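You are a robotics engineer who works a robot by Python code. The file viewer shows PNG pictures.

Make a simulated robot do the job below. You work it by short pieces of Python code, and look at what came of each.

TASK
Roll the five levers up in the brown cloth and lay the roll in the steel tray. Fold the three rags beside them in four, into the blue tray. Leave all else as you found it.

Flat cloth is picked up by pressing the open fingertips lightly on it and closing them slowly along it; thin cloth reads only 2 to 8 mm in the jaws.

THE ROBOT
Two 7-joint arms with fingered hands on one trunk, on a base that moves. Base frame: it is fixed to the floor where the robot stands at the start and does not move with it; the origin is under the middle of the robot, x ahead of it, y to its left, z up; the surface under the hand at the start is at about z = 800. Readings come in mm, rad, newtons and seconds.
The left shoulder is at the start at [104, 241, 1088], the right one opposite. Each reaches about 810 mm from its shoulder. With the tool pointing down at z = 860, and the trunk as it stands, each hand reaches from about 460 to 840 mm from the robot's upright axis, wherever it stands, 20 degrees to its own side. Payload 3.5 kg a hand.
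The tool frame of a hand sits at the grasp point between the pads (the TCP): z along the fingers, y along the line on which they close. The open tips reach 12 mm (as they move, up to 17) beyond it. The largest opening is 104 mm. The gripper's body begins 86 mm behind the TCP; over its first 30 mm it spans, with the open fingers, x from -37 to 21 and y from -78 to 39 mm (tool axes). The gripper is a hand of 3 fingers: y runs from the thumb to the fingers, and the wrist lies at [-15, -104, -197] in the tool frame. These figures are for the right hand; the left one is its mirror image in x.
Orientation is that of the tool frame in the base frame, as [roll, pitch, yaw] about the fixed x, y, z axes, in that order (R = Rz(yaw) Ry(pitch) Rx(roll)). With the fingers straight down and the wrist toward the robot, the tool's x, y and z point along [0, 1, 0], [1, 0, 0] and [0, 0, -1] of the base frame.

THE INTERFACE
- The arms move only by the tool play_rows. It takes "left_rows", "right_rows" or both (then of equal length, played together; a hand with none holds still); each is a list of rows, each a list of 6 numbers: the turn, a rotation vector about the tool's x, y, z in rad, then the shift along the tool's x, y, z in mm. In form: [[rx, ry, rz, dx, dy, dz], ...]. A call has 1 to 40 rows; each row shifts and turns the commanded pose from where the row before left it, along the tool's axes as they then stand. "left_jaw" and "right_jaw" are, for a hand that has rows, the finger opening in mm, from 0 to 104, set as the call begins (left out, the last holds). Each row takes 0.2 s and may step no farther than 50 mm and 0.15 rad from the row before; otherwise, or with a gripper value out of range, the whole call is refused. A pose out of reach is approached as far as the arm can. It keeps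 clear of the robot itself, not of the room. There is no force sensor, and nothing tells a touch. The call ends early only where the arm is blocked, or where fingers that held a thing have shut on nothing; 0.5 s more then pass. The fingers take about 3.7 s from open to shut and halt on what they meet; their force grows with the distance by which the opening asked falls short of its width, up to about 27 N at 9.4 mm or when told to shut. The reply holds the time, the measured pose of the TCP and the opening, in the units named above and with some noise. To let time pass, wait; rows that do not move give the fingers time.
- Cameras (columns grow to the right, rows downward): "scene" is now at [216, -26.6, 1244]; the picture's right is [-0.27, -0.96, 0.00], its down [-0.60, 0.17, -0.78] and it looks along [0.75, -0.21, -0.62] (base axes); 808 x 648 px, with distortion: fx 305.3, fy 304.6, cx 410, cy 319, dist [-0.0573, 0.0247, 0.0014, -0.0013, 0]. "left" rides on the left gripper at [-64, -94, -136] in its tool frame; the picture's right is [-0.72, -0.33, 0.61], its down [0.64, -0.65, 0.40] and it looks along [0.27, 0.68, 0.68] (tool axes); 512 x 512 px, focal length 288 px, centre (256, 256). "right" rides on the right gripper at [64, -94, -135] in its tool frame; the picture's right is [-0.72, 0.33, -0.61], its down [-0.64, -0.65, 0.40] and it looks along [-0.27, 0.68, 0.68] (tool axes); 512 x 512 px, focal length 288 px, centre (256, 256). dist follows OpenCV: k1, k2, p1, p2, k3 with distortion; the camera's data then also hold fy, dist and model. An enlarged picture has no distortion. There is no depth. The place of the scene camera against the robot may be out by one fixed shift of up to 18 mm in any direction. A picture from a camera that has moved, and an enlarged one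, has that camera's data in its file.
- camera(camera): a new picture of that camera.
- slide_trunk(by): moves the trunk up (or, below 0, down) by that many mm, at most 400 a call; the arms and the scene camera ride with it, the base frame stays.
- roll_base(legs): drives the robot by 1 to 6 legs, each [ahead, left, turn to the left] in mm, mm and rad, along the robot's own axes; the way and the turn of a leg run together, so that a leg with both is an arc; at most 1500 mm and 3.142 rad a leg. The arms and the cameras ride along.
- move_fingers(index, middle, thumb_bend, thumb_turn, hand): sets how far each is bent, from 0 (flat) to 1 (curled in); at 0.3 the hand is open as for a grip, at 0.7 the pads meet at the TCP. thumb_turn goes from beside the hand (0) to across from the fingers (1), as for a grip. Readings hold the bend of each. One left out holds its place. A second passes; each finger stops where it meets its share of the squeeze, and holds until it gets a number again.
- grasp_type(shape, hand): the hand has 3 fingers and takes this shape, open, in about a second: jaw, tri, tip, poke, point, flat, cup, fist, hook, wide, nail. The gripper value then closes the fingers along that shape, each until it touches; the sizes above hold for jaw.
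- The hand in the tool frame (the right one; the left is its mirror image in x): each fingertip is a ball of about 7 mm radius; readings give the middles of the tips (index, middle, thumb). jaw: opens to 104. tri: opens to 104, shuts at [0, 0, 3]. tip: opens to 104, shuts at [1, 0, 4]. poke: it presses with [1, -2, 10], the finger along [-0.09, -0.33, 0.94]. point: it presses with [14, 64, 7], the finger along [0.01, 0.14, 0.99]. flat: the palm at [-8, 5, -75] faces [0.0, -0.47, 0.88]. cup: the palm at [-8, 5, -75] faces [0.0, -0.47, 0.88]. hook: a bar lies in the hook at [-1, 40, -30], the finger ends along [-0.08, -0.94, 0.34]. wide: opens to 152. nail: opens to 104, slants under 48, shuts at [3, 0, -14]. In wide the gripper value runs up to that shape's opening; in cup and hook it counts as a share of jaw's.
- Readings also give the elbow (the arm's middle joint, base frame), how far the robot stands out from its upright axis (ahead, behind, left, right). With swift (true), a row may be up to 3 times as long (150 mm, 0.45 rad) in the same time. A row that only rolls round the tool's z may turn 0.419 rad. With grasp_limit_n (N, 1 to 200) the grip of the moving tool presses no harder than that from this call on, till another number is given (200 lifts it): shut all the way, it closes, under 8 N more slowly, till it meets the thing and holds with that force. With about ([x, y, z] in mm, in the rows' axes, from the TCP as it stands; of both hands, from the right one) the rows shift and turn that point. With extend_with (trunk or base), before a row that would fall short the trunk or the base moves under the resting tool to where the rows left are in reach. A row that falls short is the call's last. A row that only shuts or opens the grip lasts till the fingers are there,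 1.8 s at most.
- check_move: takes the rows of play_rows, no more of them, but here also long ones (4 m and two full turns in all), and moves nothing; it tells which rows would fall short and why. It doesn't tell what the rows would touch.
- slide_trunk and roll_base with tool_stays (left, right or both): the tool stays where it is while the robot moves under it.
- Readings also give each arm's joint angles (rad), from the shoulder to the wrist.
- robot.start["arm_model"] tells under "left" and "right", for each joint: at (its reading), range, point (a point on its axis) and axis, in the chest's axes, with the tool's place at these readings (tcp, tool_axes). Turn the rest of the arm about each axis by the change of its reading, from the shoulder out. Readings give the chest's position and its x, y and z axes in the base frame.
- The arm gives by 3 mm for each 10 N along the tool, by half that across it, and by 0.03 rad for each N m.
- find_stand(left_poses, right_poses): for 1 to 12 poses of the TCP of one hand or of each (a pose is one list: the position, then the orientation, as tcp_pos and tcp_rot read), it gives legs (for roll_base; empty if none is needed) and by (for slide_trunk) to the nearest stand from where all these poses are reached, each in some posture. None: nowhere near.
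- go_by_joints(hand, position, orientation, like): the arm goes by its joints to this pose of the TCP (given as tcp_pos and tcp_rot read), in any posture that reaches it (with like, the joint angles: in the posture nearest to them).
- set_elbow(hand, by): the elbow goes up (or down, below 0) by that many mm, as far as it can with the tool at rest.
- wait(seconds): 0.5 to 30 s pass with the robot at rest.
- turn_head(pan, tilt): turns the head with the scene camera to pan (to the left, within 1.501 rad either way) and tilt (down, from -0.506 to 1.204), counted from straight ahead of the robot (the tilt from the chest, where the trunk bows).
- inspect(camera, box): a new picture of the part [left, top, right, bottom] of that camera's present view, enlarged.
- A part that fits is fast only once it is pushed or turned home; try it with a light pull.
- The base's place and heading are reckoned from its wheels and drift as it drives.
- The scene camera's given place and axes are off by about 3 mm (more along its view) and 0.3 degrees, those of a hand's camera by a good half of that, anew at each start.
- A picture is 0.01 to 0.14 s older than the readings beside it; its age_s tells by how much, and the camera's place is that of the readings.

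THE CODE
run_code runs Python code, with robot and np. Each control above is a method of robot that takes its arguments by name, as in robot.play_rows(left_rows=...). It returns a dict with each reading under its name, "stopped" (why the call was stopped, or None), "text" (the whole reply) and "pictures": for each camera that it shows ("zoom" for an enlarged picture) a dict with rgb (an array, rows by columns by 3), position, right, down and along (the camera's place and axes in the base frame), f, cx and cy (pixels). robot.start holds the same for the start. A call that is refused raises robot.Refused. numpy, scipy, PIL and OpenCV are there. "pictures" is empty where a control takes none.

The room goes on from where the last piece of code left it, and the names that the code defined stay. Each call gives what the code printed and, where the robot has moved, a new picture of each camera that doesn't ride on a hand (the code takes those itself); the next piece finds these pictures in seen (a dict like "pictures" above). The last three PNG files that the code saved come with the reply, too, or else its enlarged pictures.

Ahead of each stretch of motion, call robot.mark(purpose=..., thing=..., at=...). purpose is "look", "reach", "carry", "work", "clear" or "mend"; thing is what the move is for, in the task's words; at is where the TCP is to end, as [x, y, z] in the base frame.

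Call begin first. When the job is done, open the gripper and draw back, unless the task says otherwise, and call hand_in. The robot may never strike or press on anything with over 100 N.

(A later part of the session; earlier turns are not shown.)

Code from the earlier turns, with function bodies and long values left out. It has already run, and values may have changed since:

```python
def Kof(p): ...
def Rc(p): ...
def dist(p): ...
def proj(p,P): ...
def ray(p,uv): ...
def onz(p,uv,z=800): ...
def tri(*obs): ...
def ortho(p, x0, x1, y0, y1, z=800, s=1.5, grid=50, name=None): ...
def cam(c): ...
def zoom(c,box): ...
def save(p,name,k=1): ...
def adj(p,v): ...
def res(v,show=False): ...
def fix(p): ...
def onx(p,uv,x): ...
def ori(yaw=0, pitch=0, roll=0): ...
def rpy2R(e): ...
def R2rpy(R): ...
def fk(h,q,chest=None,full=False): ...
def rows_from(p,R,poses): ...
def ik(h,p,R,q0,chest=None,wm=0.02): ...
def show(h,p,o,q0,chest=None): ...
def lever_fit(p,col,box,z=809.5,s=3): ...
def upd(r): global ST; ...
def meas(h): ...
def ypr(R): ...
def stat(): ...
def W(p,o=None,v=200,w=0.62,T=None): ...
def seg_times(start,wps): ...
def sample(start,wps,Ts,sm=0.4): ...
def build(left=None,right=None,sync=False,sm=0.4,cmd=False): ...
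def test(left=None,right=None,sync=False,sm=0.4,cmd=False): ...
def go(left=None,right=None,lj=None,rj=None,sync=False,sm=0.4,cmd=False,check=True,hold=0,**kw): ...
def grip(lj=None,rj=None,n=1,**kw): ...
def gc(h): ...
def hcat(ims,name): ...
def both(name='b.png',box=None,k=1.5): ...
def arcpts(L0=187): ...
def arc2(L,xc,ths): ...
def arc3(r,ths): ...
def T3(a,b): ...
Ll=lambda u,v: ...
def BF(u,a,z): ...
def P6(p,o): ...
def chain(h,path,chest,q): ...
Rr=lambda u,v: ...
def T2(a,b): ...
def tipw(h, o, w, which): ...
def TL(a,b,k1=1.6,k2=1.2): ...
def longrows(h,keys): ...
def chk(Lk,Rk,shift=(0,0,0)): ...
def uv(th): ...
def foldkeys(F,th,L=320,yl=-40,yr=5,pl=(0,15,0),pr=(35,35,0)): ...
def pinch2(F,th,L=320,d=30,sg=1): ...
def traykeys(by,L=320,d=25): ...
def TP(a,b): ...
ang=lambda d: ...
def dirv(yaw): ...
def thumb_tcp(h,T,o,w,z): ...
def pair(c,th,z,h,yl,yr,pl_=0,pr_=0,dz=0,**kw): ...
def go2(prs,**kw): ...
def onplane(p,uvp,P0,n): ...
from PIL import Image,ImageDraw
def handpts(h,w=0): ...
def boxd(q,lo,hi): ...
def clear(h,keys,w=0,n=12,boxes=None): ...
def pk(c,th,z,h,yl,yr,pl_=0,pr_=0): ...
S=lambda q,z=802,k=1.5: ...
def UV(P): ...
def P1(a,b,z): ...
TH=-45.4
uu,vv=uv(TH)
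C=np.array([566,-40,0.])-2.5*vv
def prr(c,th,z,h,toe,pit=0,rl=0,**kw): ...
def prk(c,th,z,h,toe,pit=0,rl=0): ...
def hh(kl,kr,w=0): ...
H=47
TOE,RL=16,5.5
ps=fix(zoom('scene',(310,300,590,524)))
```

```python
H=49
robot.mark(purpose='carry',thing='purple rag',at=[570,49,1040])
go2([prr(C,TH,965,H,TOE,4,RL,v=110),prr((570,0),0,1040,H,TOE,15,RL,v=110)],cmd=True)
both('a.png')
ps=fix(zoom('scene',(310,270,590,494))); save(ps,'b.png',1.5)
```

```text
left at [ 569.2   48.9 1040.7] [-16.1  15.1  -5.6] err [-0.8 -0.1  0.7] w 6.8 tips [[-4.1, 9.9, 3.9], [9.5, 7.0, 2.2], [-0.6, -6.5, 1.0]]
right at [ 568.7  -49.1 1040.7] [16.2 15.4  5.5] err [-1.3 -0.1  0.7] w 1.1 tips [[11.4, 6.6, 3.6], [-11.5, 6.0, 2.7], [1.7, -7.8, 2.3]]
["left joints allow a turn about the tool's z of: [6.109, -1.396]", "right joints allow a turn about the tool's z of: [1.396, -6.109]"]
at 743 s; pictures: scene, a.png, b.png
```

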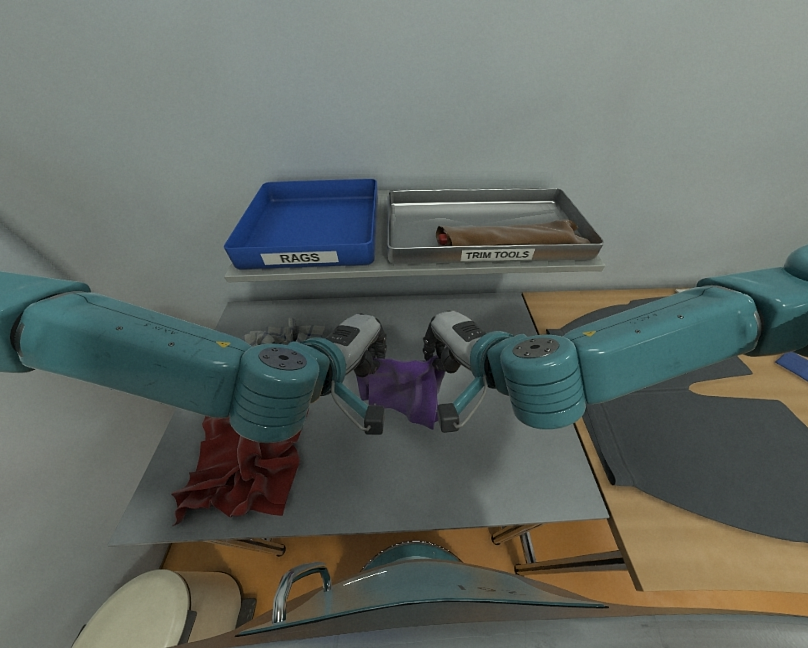

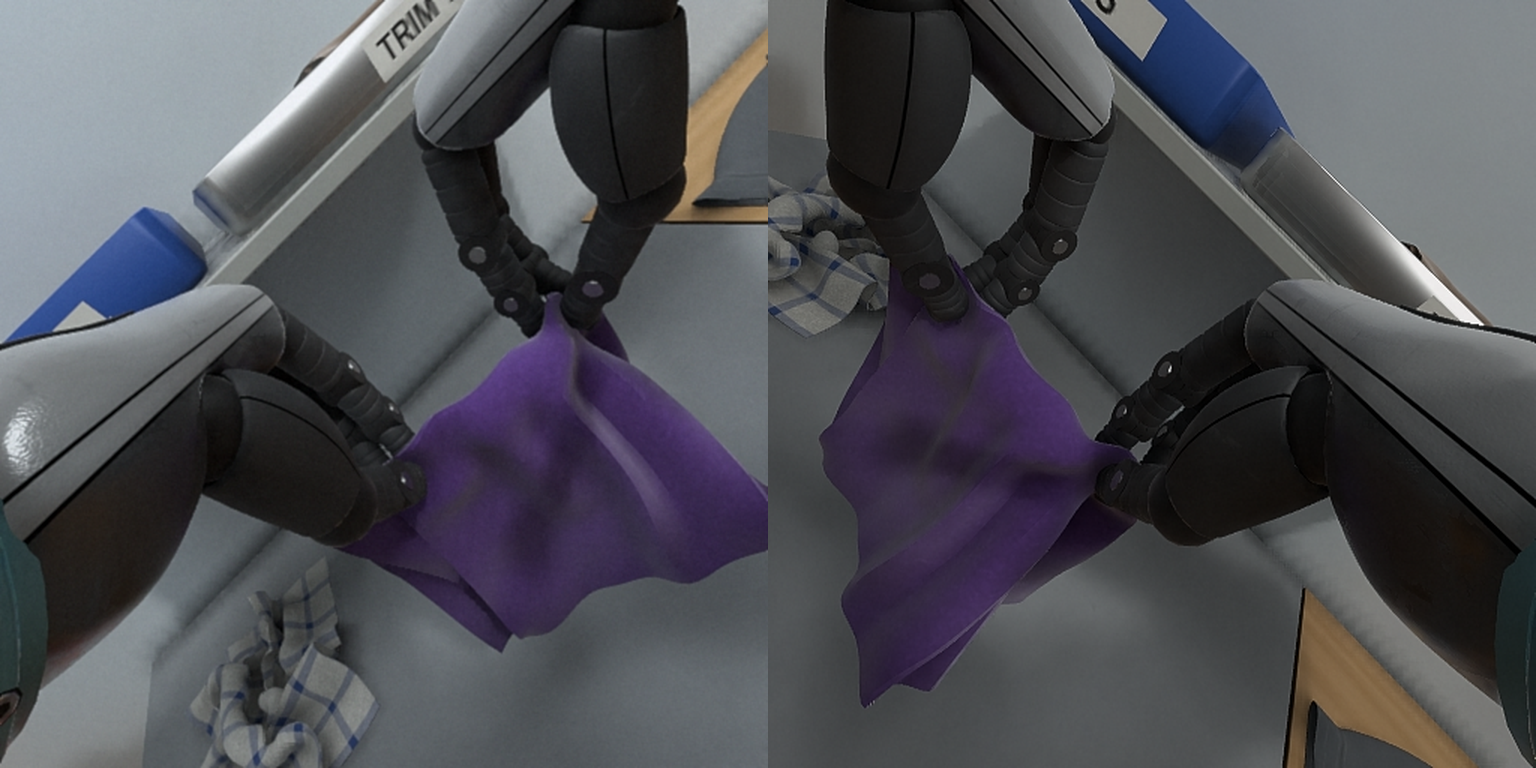

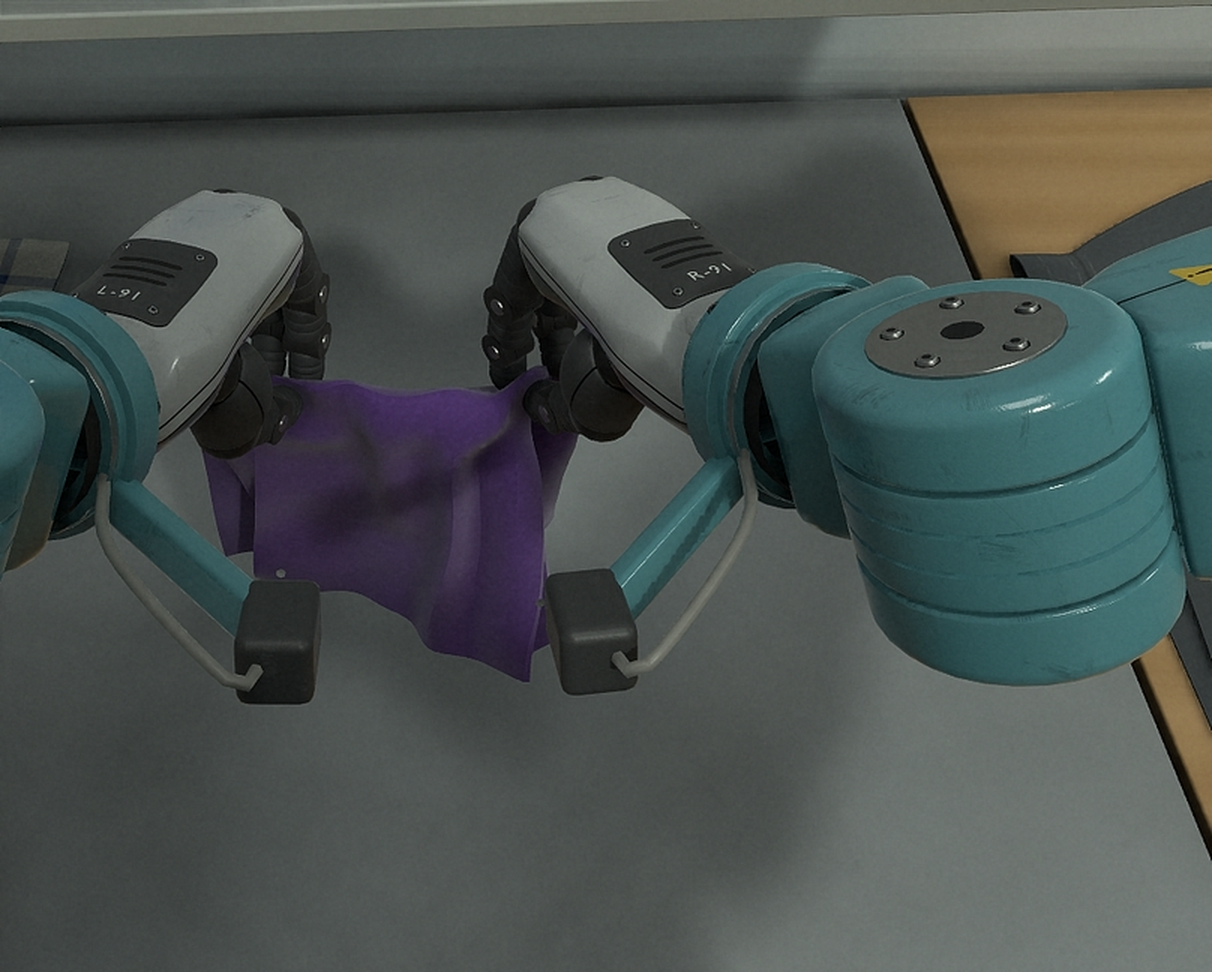

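```python
a=zoom('left',(300,130,450,280)); b=zoom('right',(180,250,320,390))
hcat([Image.fromarray(a['rgb']).resize((700,700)),Image.fromarray(b['rgb']).resize((700,700))],'a.png')
pl,pr=cam('left'),cam('right')
print(pl['position'],pr['position'])
# lower corners, by two views
q=ps
for nm,s_,l_ in (('near right low',(528,681),None),('near left low',(254,575),(520,638)),('inner left low',(226,555),(502,651))):
    if l_: print(nm,tri((q,np.array(s_)/1.5),(pl,np.array(l_)/1.5)))
print('near right',tri((q,np.array((528,681))/1.5),(pr,np.array((865-768,706))/1.5)))
print('near left',tri((q,np.array((254,575))/1.5),(pr,np.array((820-768,440))/1.5)))
```

```text
[ 432.4   36.1 1151.6] [ 432.5  -36.3 1150.9]
near left low (array([543.2,  69.4, 939.6]), array([1.4, 1.4]))
inner left low (array([591.4,  94.7, 858.3]), array([1.5, 1.5]))
near right (array([493.9, -41.5, 931. ]), array([0.5, 0.5]))
near left (array([555.9,  73.8, 911.1]), array([0., 0.]))
at 743 s; pictures: a.png
```

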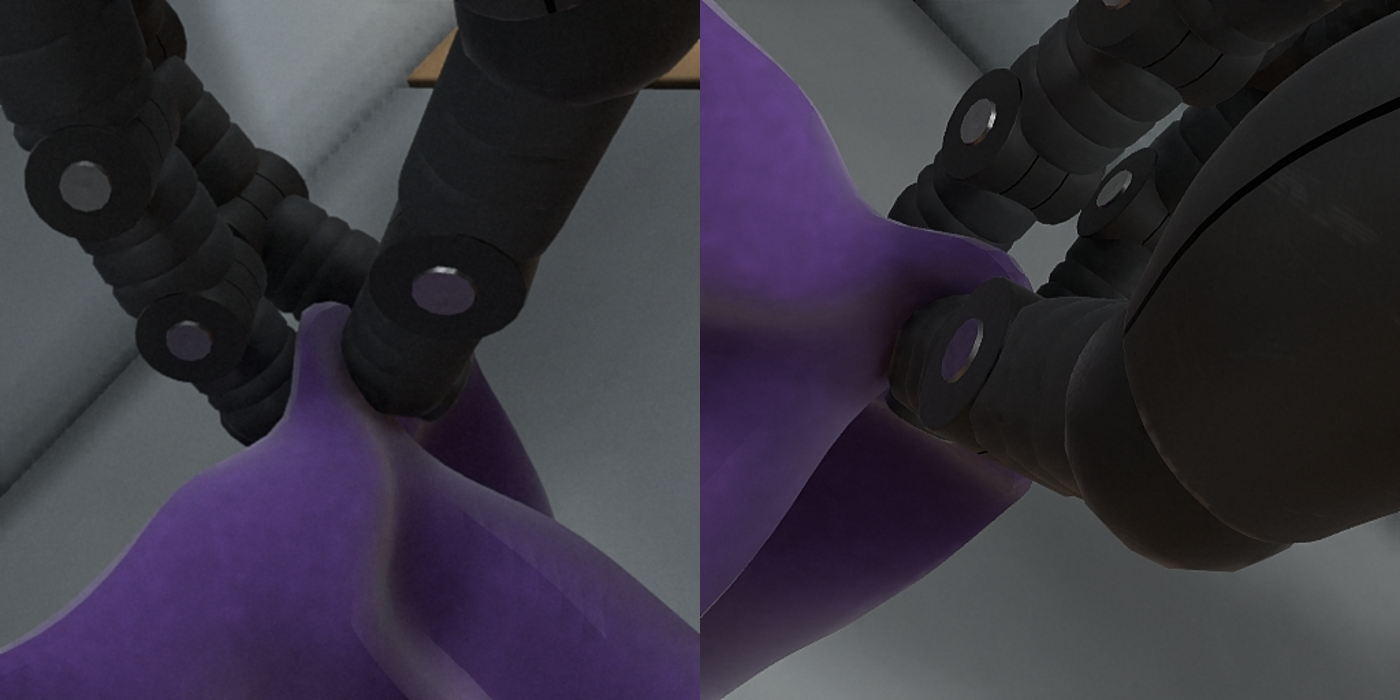

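```python
H=47.5; YT=146
def traykeys(y,H,zend=1153,x_end=880):
    return [prk((590,y),0,1290,H,TOE,25,RL),prk((700,y),0,1285,H,TOE,25,RL),prk((765,y),0,1250,H,TOE,22,RL),prk((815,y),0,1215,H,TOE,18,RL),prk((850,y),0,1188,H,TOE,14,RL),prk((x_end,y),0,zend,H,TOE,10,RL)]
K=traykeys(YT,H)
K0=[prk((570,120),0,1180,H,TOE,22,RL)]+K
print(chk([k[0] for k in K0],[k[1] for k in K0],shift=(0,120,0)))
print(clear('left',[k[0] for k in K0]),clear('right',[k[1] for k in K0]))
print(clear('left',[K[-1][0]]*2,w=26),clear('right',[K[-1][1]]*2,w=26))
for pe in (0,5):
    K[-1]=prk((880,YT),0,1153,H,TOE,pe,RL); K0=K0[:1]+K
    print(pe,chk([k[0] for k in K0],[k[1] for k in K0],shift=(0,120,0))[:300])
```

```text
every row is in reach
left fingertips at the last pose, as now bent (base frame): [[888.0, 66.0, 1151.0], [891.0, 81.0, 1150.0], [875.0, 75.0, 1150.0]]
right fingertips at the last pose, as now bent (base frame): [[884.0, -9.0, 1149.0], [890.0, -31.0, 1148.0], [873.0, -22.0, 1148.0]]
(11, 2, array([ 880.,  194., 1153.])) (11, 2, array([ 880.,   98., 1153.]))
(5, 1, array([ 880.,  194., 1153.])) (5, 1, array([ 880.,   98., 1153.]))
0 left hand would fall short: row 7 (row 7: the arm is stretched; short by 9.0 mm and 0.052 rad; no clear posture reaches the last pose from here; it does with the base 100.0 mm ahead and 0.0 to the left; it does with the tool turned by [0.262, -0.454, 0.035] rad about the base axes; with extend_with 
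5 right hand would fall short: row 7 (row 7: the arm is stretched; short by 9.0 mm and 0.035 rad; the last pose is in reach with the trunk moved by -100.0 mm; with extend_with the robot looks for a place from which the rows are in reach)
left fingertips at the last pose, as now bent (base frame): [[88
at 743 s; pictures: scene
```

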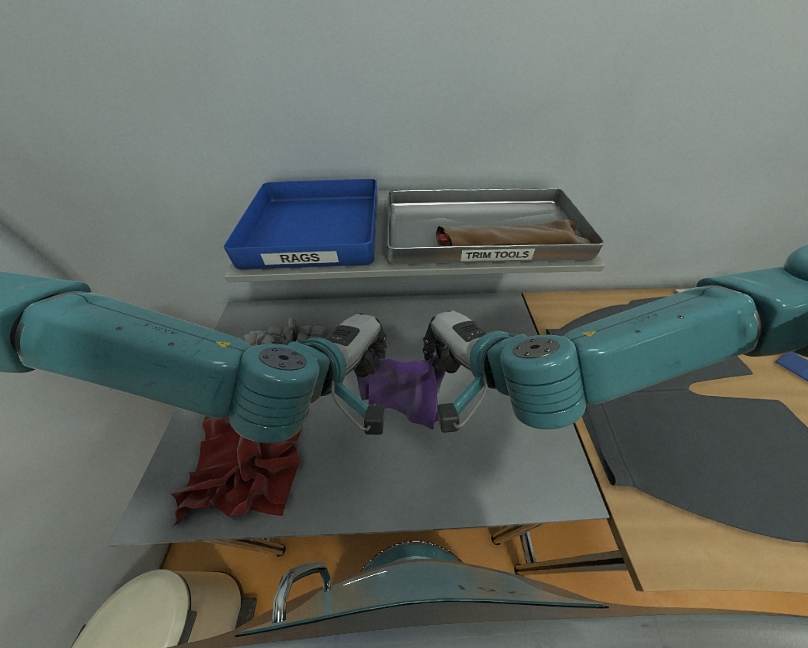

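```python
robot.mark(purpose='carry',thing='purple rag',at=[570,169,1040])
r=upd(robot.roll_base(legs=[[0,120,0]])); print(r['stopped'])
stat()
p=fix(zoom('scene',(250,140,530,364))); save(p,'a.png',1.5); pt=p
ortho(p,660,960,0,320,z=1174,s=2.5,name='b.png')
```

```text
None
left [ 569.3  170.6 1040. ] [-16.1  15.   -5.5] w 6.8 tips [[-4.1, 9.9, 3.9], [9.5, 7.0, 2.2], [-0.6, -6.5, 1.0]] q [1.6, 0.592, -1.991, 2.339, 0.283, -1.278, 1.834] elb [467.0, 508.0, 1290.0]
right [ 569.3   72.7 1040. ] [16.1 15.3  5.5] w 1.1 tips [[11.4, 6.6, 3.6], [-11.5, 6.0, 2.7], [1.7, -7.8, 2.3]] q [1.489, 0.623, -1.881, 2.34, 0.267, -1.314, 1.74] elb [460.0, -274.0, 1264.0]
t 744.3 base [160.2, 116.7, 0.001] chest [182.7, 121.1, 1310.9] [0.9983, 0.001, -0.059] trunk [-405.0, 349.0]
at 745 s; pictures: scene, a.png, b.png
```

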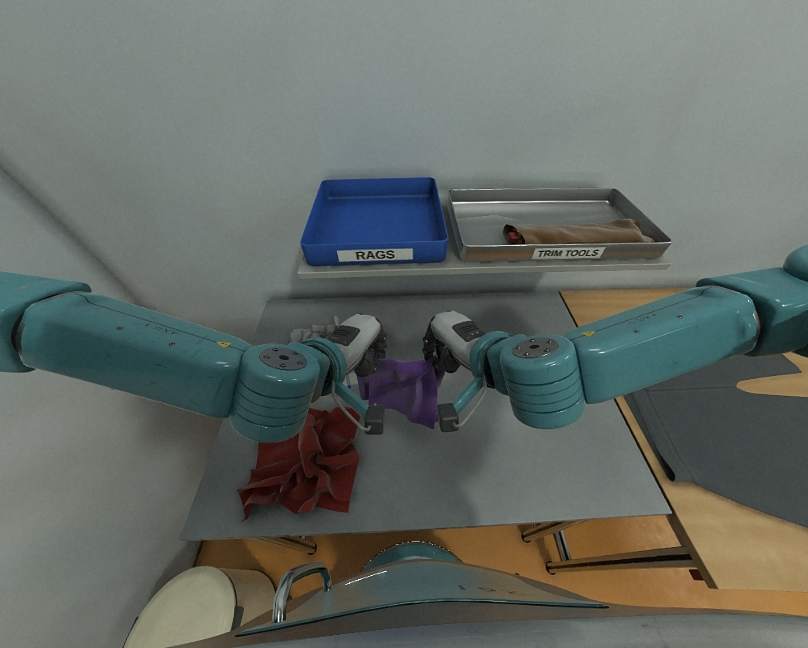

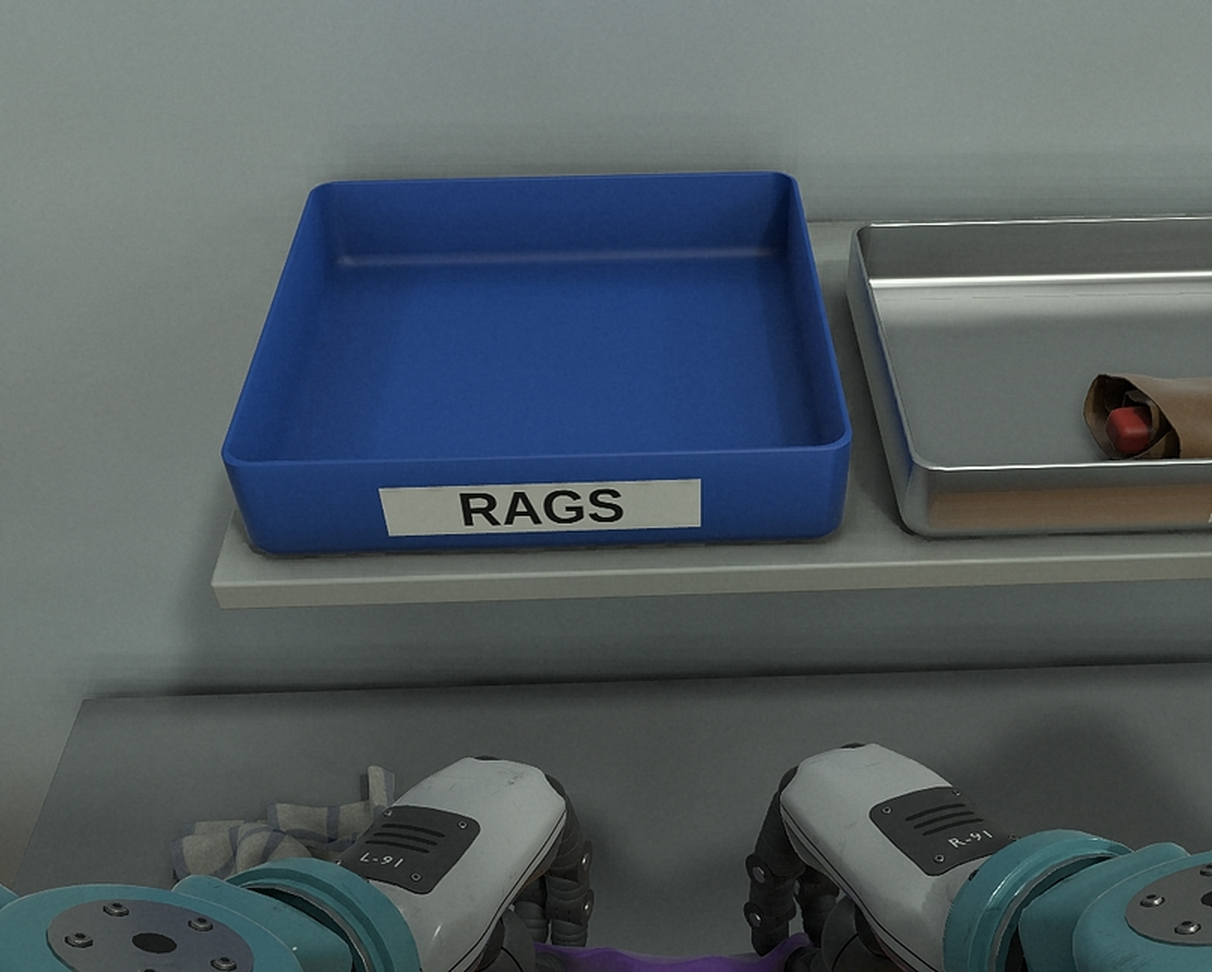

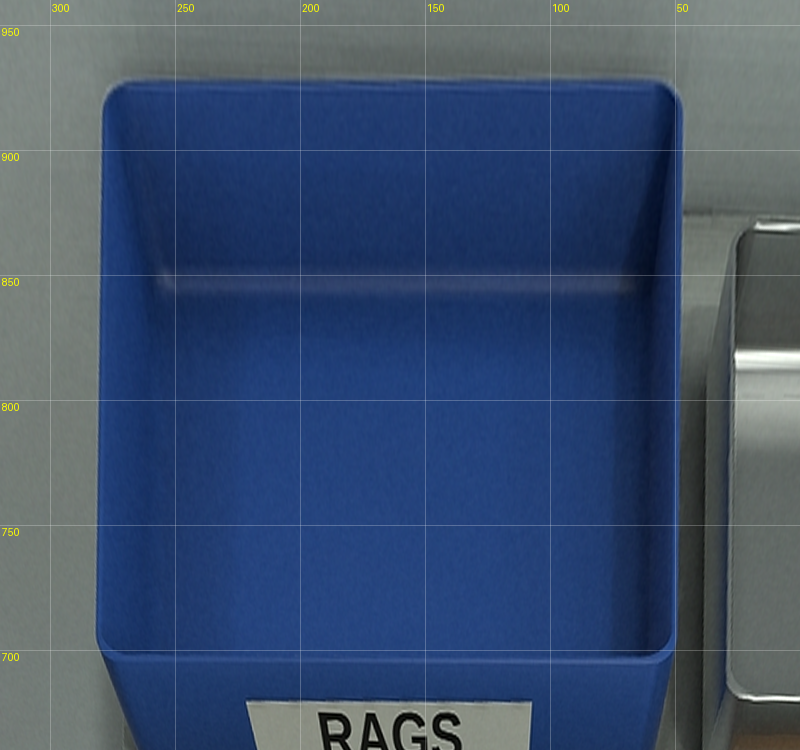

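```python
YT=150
robot.mark(purpose='carry',thing='purple rag',at=[640,YT+H,1295])
go2([prr((575,135),0,1200,H,TOE,22,RL,v=130),prr((640,YT),0,1297,H,TOE,25,RL,v=110)])
both('a.png')
ps=fix(zoom('scene',(250,100,530,324))); save(ps,'b.png',1.5)
```

```text
left at [ 640.1  196.5 1297.1] [-16.   25.1  -5.5] err [ 0.1 -1.   0.1] w 6.8 tips [[-4.1, 9.9, 3.9], [9.5, 7.0, 2.2], [-0.6, -6.5, 1.0]]
right at [ 640.   102.4 1296.9] [15.9 25.1  5.3] err [ 0.  -0.1 -0.1] w 1.1 tips [[11.4, 6.6, 3.6], [-11.5, 6.0, 2.7], [2.2, -6.9, 1.3]]
["left joints allow a turn about the tool's z of: [3.84, -1.92]", "right joints allow a turn about the tool's z of: [1.92, -3.84]"]
at 750 s; pictures: scene, a.png, b.png
```

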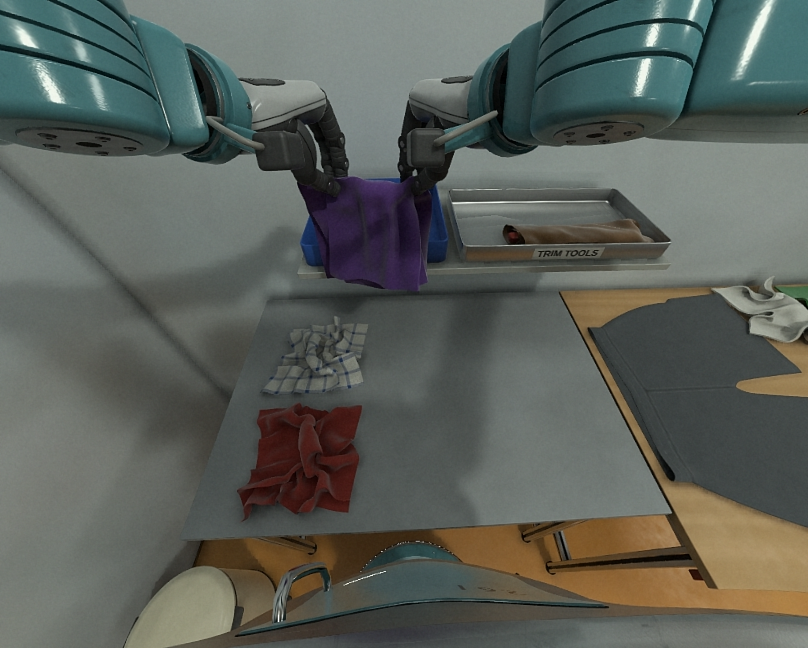

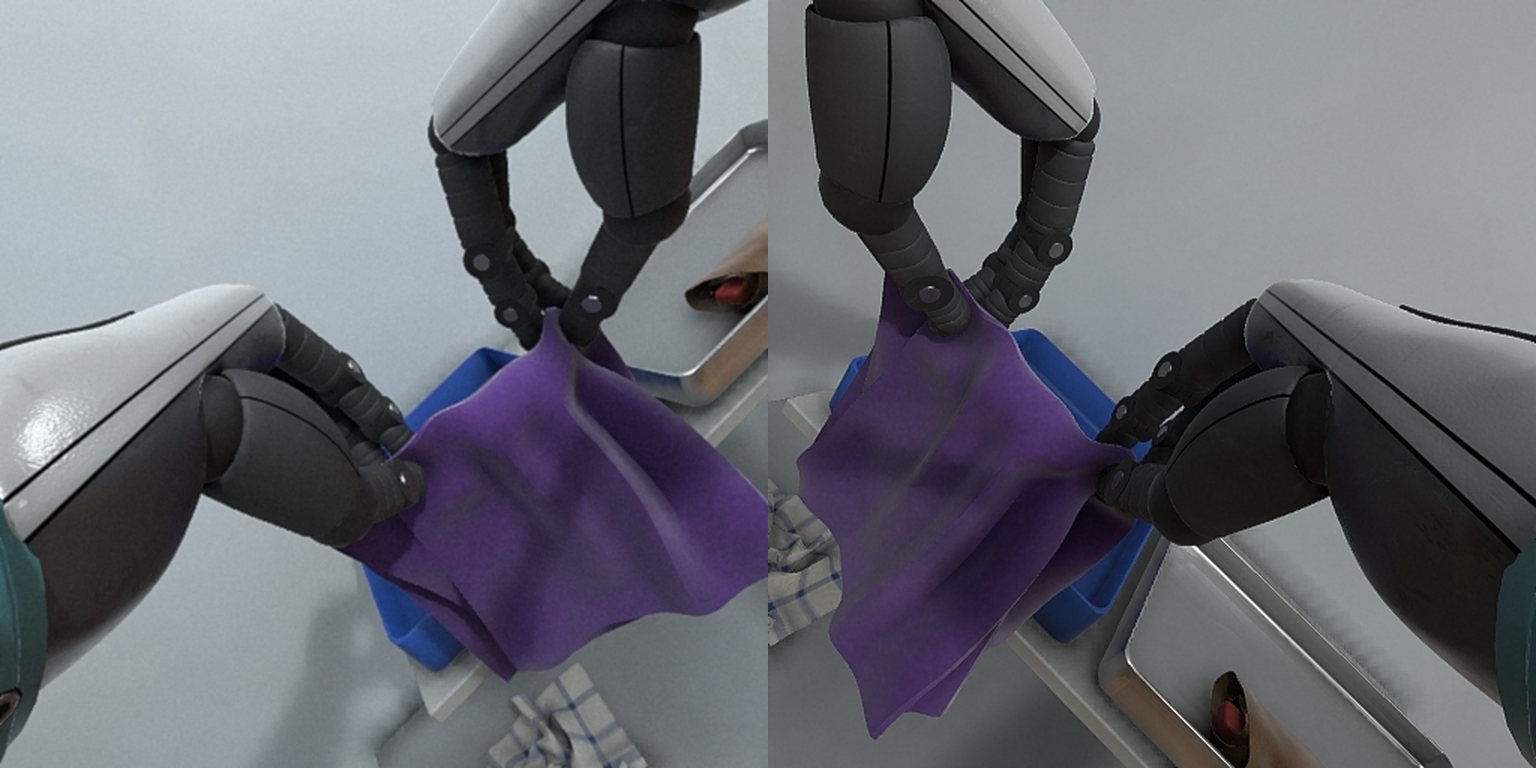

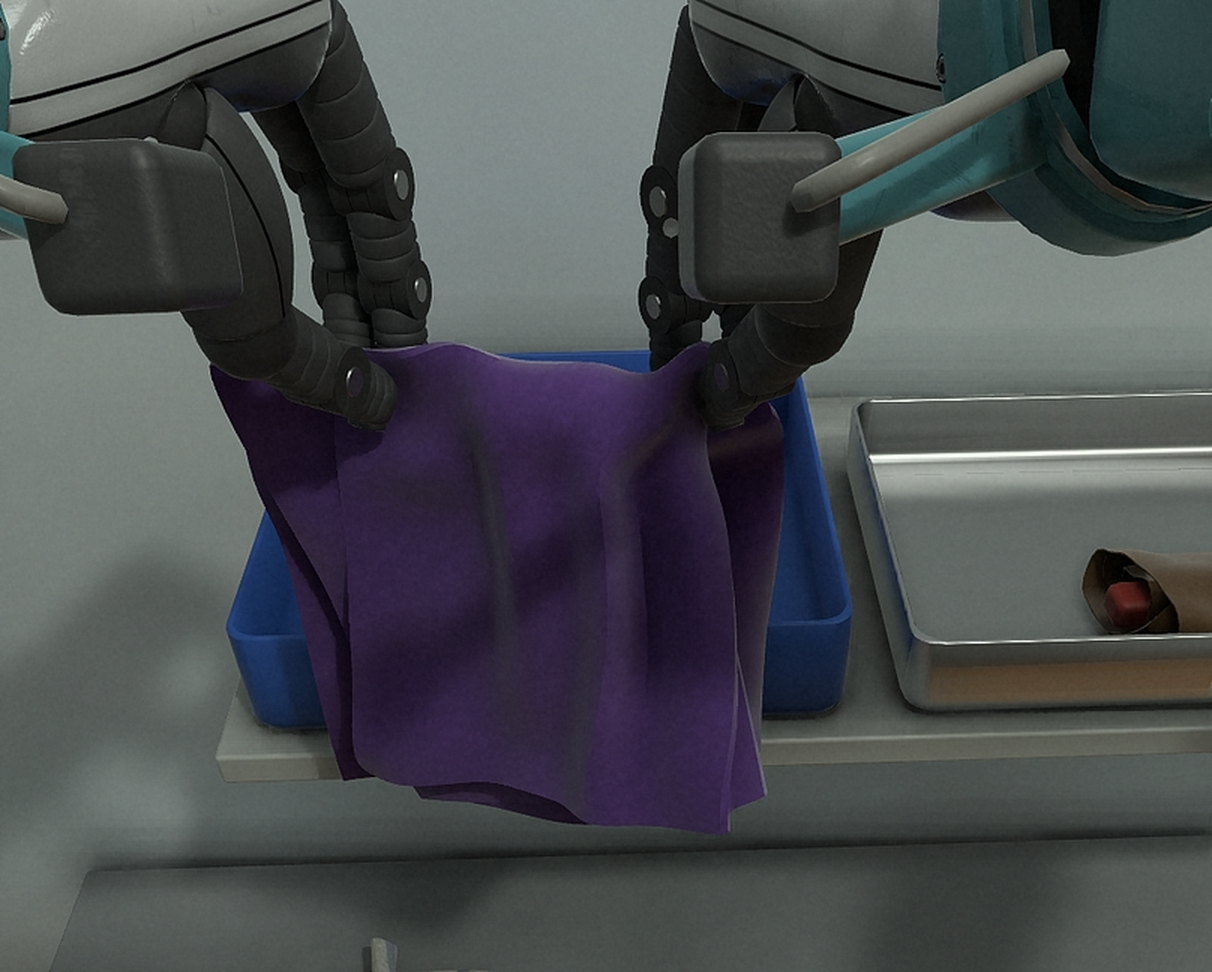

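```python
robot.mark(purpose='carry',thing='purple rag',at=[882,YT+H,1153])
go2([prr((700,YT),0,1268,H,TOE,23,RL,v=90),prr((765,YT),0,1238,H,TOE,20,RL,v=90),prr((820,YT),0,1210,H,TOE,17,RL,v=80),prr((858,YT),0,1186,H,TOE,14,RL,v=60)],cmd=True)
both('a.png')
ps=fix(zoom('scene',(270,130,480,298))); save(ps,'b.png',1.5)
```

```text
left at [ 858.   196.7 1186.3] [-16.2  14.3  -5.5] err [ 0.  -0.8  0.3] w 6.8 tips [[-4.1, 9.9, 3.9], [9.5, 7.0, 2.2], [-0.6, -6.5, 1.0]]
right at [ 857.9  102.1 1186.2] [16.  14.2  5.7] err [-0.1 -0.4  0.2] w 1.1 tips [[11.4, 6.6, 3.6], [-11.5, 6.0, 2.7], [1.4, -6.5, 2.4]]
["left joints allow a turn about the tool's z of: [0.698, -1.222]", "right joints allow a turn about the tool's z of: [0.873, -0.524]"]
at 754 s; pictures: scene, a.png, b.png
```

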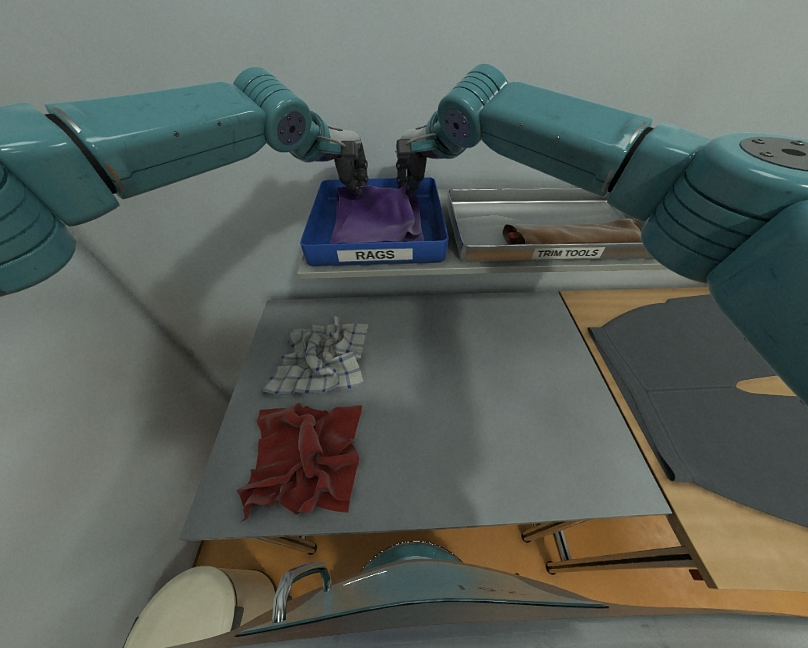

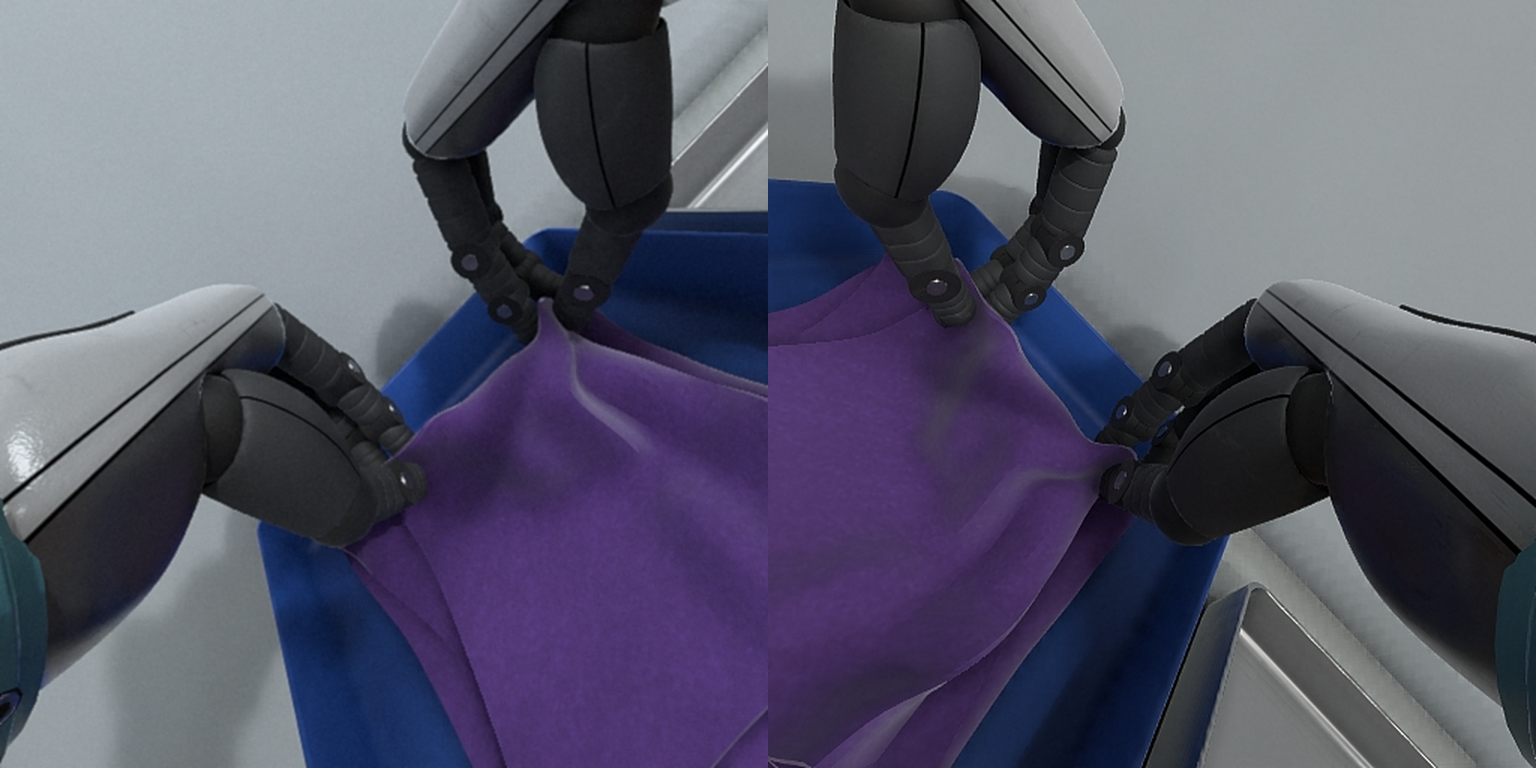

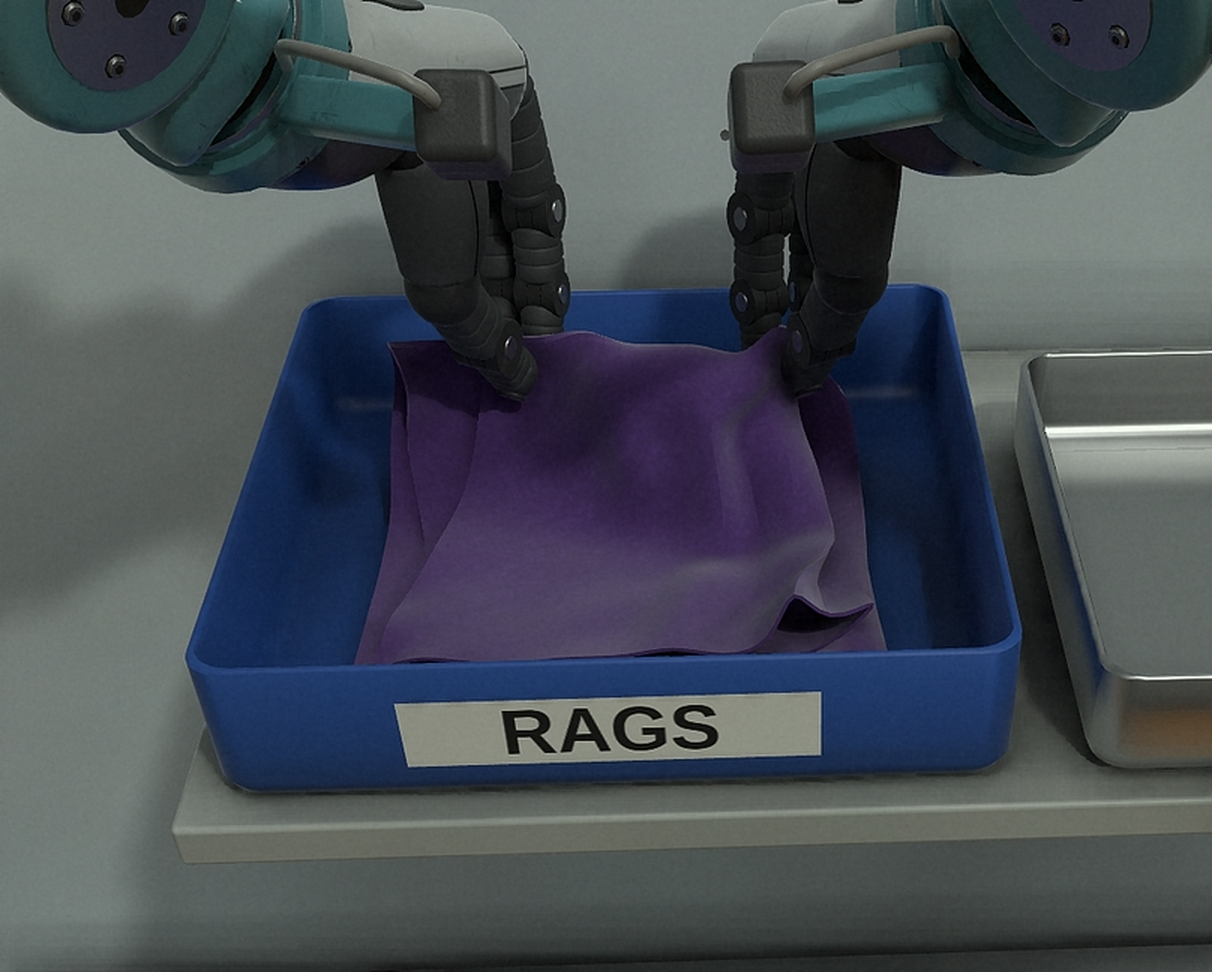

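```python
go2([prr((886,YT),0,1160,H,TOE,13,RL,v=45)],cmd=True)
robot.mark(purpose='clear',thing='purple rag',at=[880,YT+H,1200])
go2([prr((886,YT),0,1160,H,TOE,13,RL,T=0.8)],lj=26,rj=26,cmd=True)
go2([prr((884,YT),0,1200,H+4,TOE,15,RL,v=70)],cmd=True)
both('a.png')
ps=fix(zoom('scene',(270,130,480,298))); save(ps,'b.png',1.5)
```

```text
left at [ 886.1  196.5 1160.4] [-16.3  13.2  -5.3] err [ 0.1 -1.   0.4] w 6.8 tips [[-4.1, 9.9, 3.9], [9.5, 7.0, 2.2], [-0.6, -6.5, 1.0]]
right at [ 886.   102.1 1160.5] [16.  13.4  5.5] err [ 0.  -0.4  0.5] w 0.4 tips [[11.4, 6.6, 3.6], [-10.2, 4.0, 2.1], [-1.1, -4.5, 0.9]]
["left joints allow a turn about the tool's z of: [0.175, -0.873]", "right joints allow a turn about the tool's z of: [0.524, -0.175]"]
left at [ 886.3  196.7 1160.5] [-16.3  13.2  -5.3] err [ 0.3 -0.8  0.5] w 28.2 tips [[-6.4, 20.0, 3.0], [11.8, 20.5, 3.6], [-0.3, -20.7, 2.9]]
right at [ 885.9  102.1 1160.3] [15.9 12.9  5.6] err [-0.1 -0.4  0.3] w 27.7 tips [[6.0, 20.6, 4.4], [-11.4, 20.3, 4.6], [-0.3, -21.6, 2.8]]
["left joints allow a turn about the tool's z of: [0.175, -0.873]", "right joints allow a turn about the tool's z of: [0.524, -0.175]"]
left at [ 883.8  200.6 1200.7] [-16.3  14.8  -5.3] err [-0.2 -0.9  0.7] w 28.2 tips [[-6.4, 20.0, 3.0], [11.8, 20.5, 3.6], [-0.3, -20.7, 2.9]]
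right at [ 884.4   97.5 1200.4] [15.9 14.8  5.5] err [ 0.4 -1.   0.4] w 27.7 tips [[6.0, 20.6, 4.4], [-11.4, 20.3, 4.6], [-0.3, -21.6, 2.8]]
["left joints allow a turn about the tool's z of: [0.349, -0.873]", "right joints allow a turn about the tool's z of: [0.698, -0.175]"]
at 759 s; pictures: scene, a.png, b.png
```

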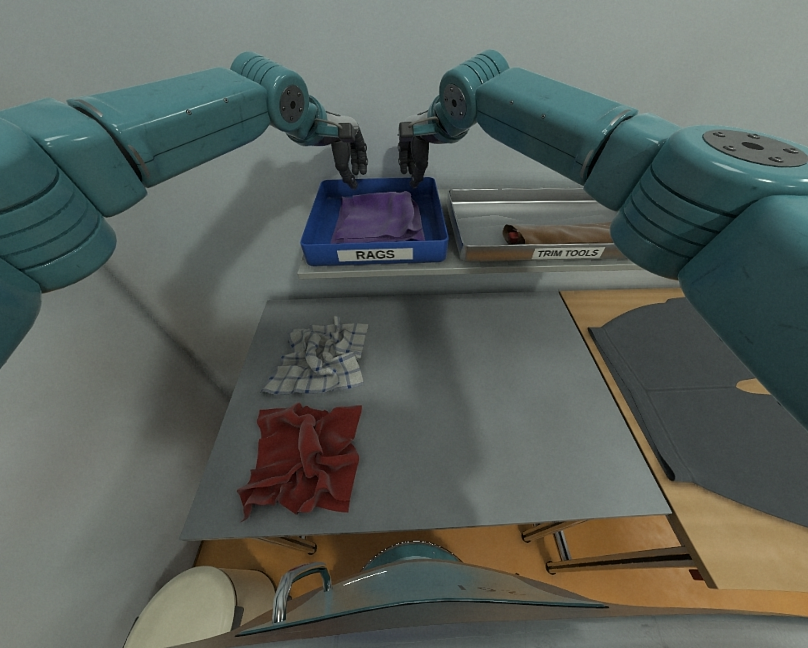

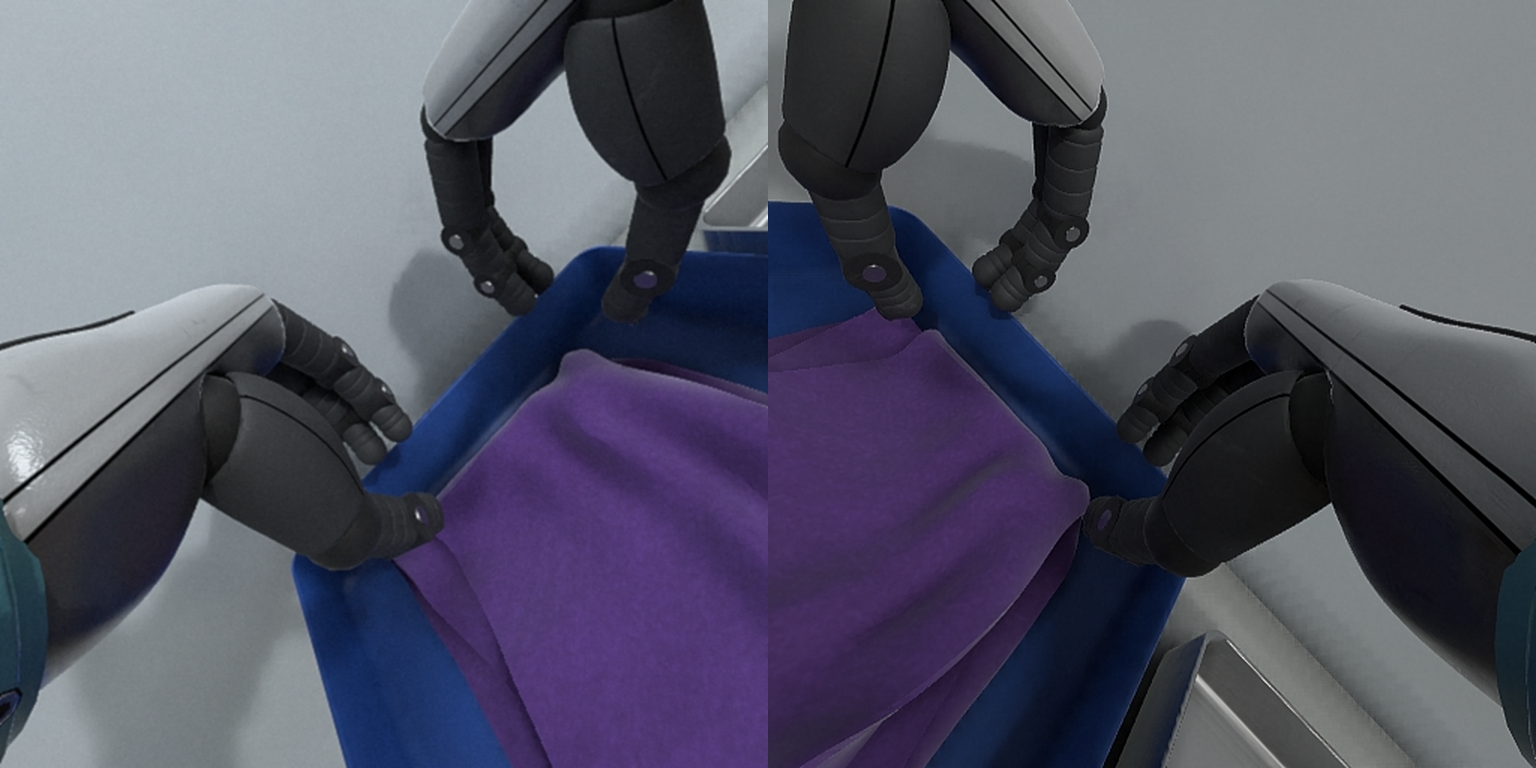

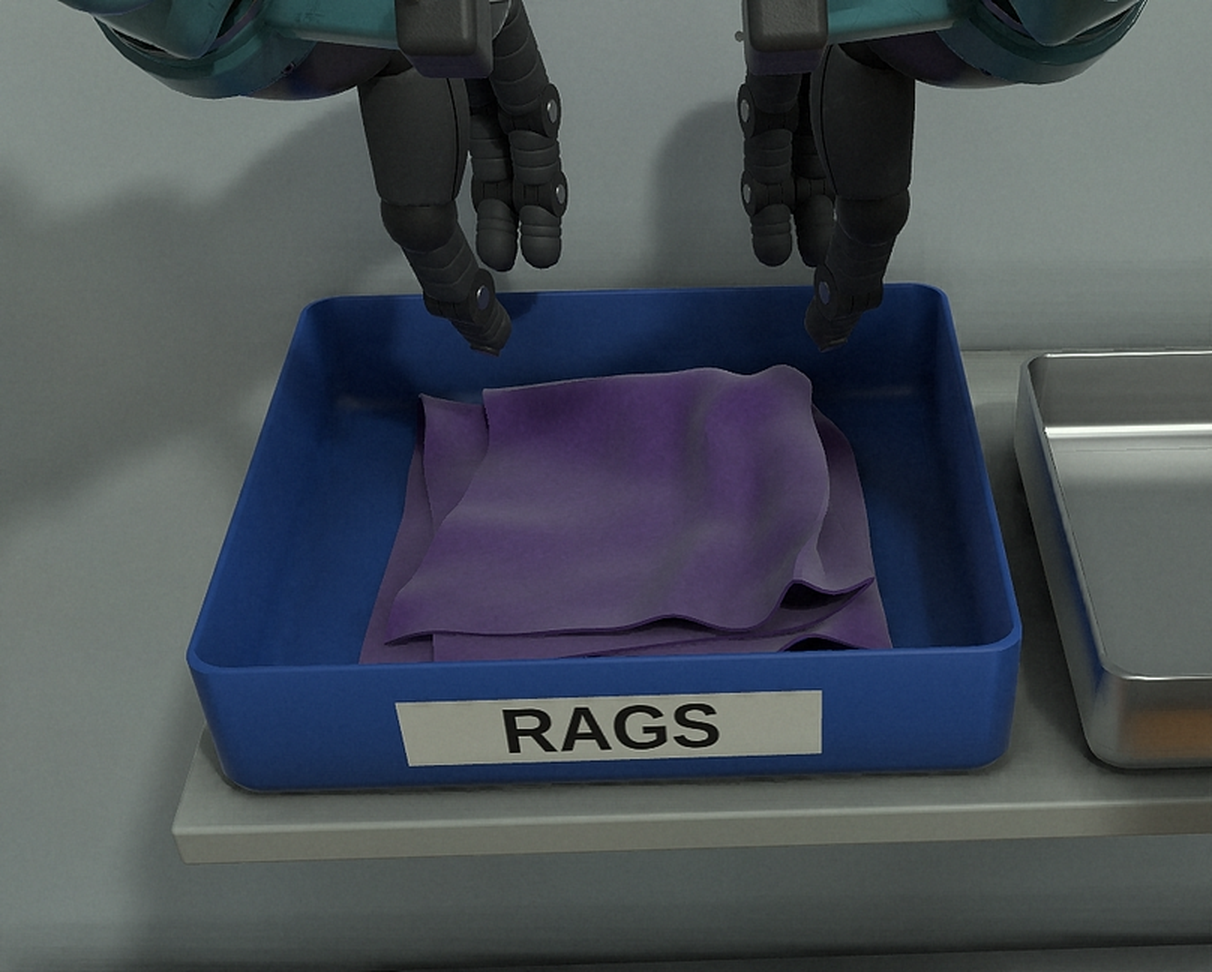

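```python
pred=fix(zoom('scene',(215,385,395,530))); save(pred,'a.png',1.5)
ortho(pred,350,660,180,510,z=803,s=3.2,name='b.png')
pchk=fix(zoom('scene',(245,300,385,412))); save(pchk,'c.png',1.5)
```

```text
at 759 s; pictures: a.png, b.png, c.png
```

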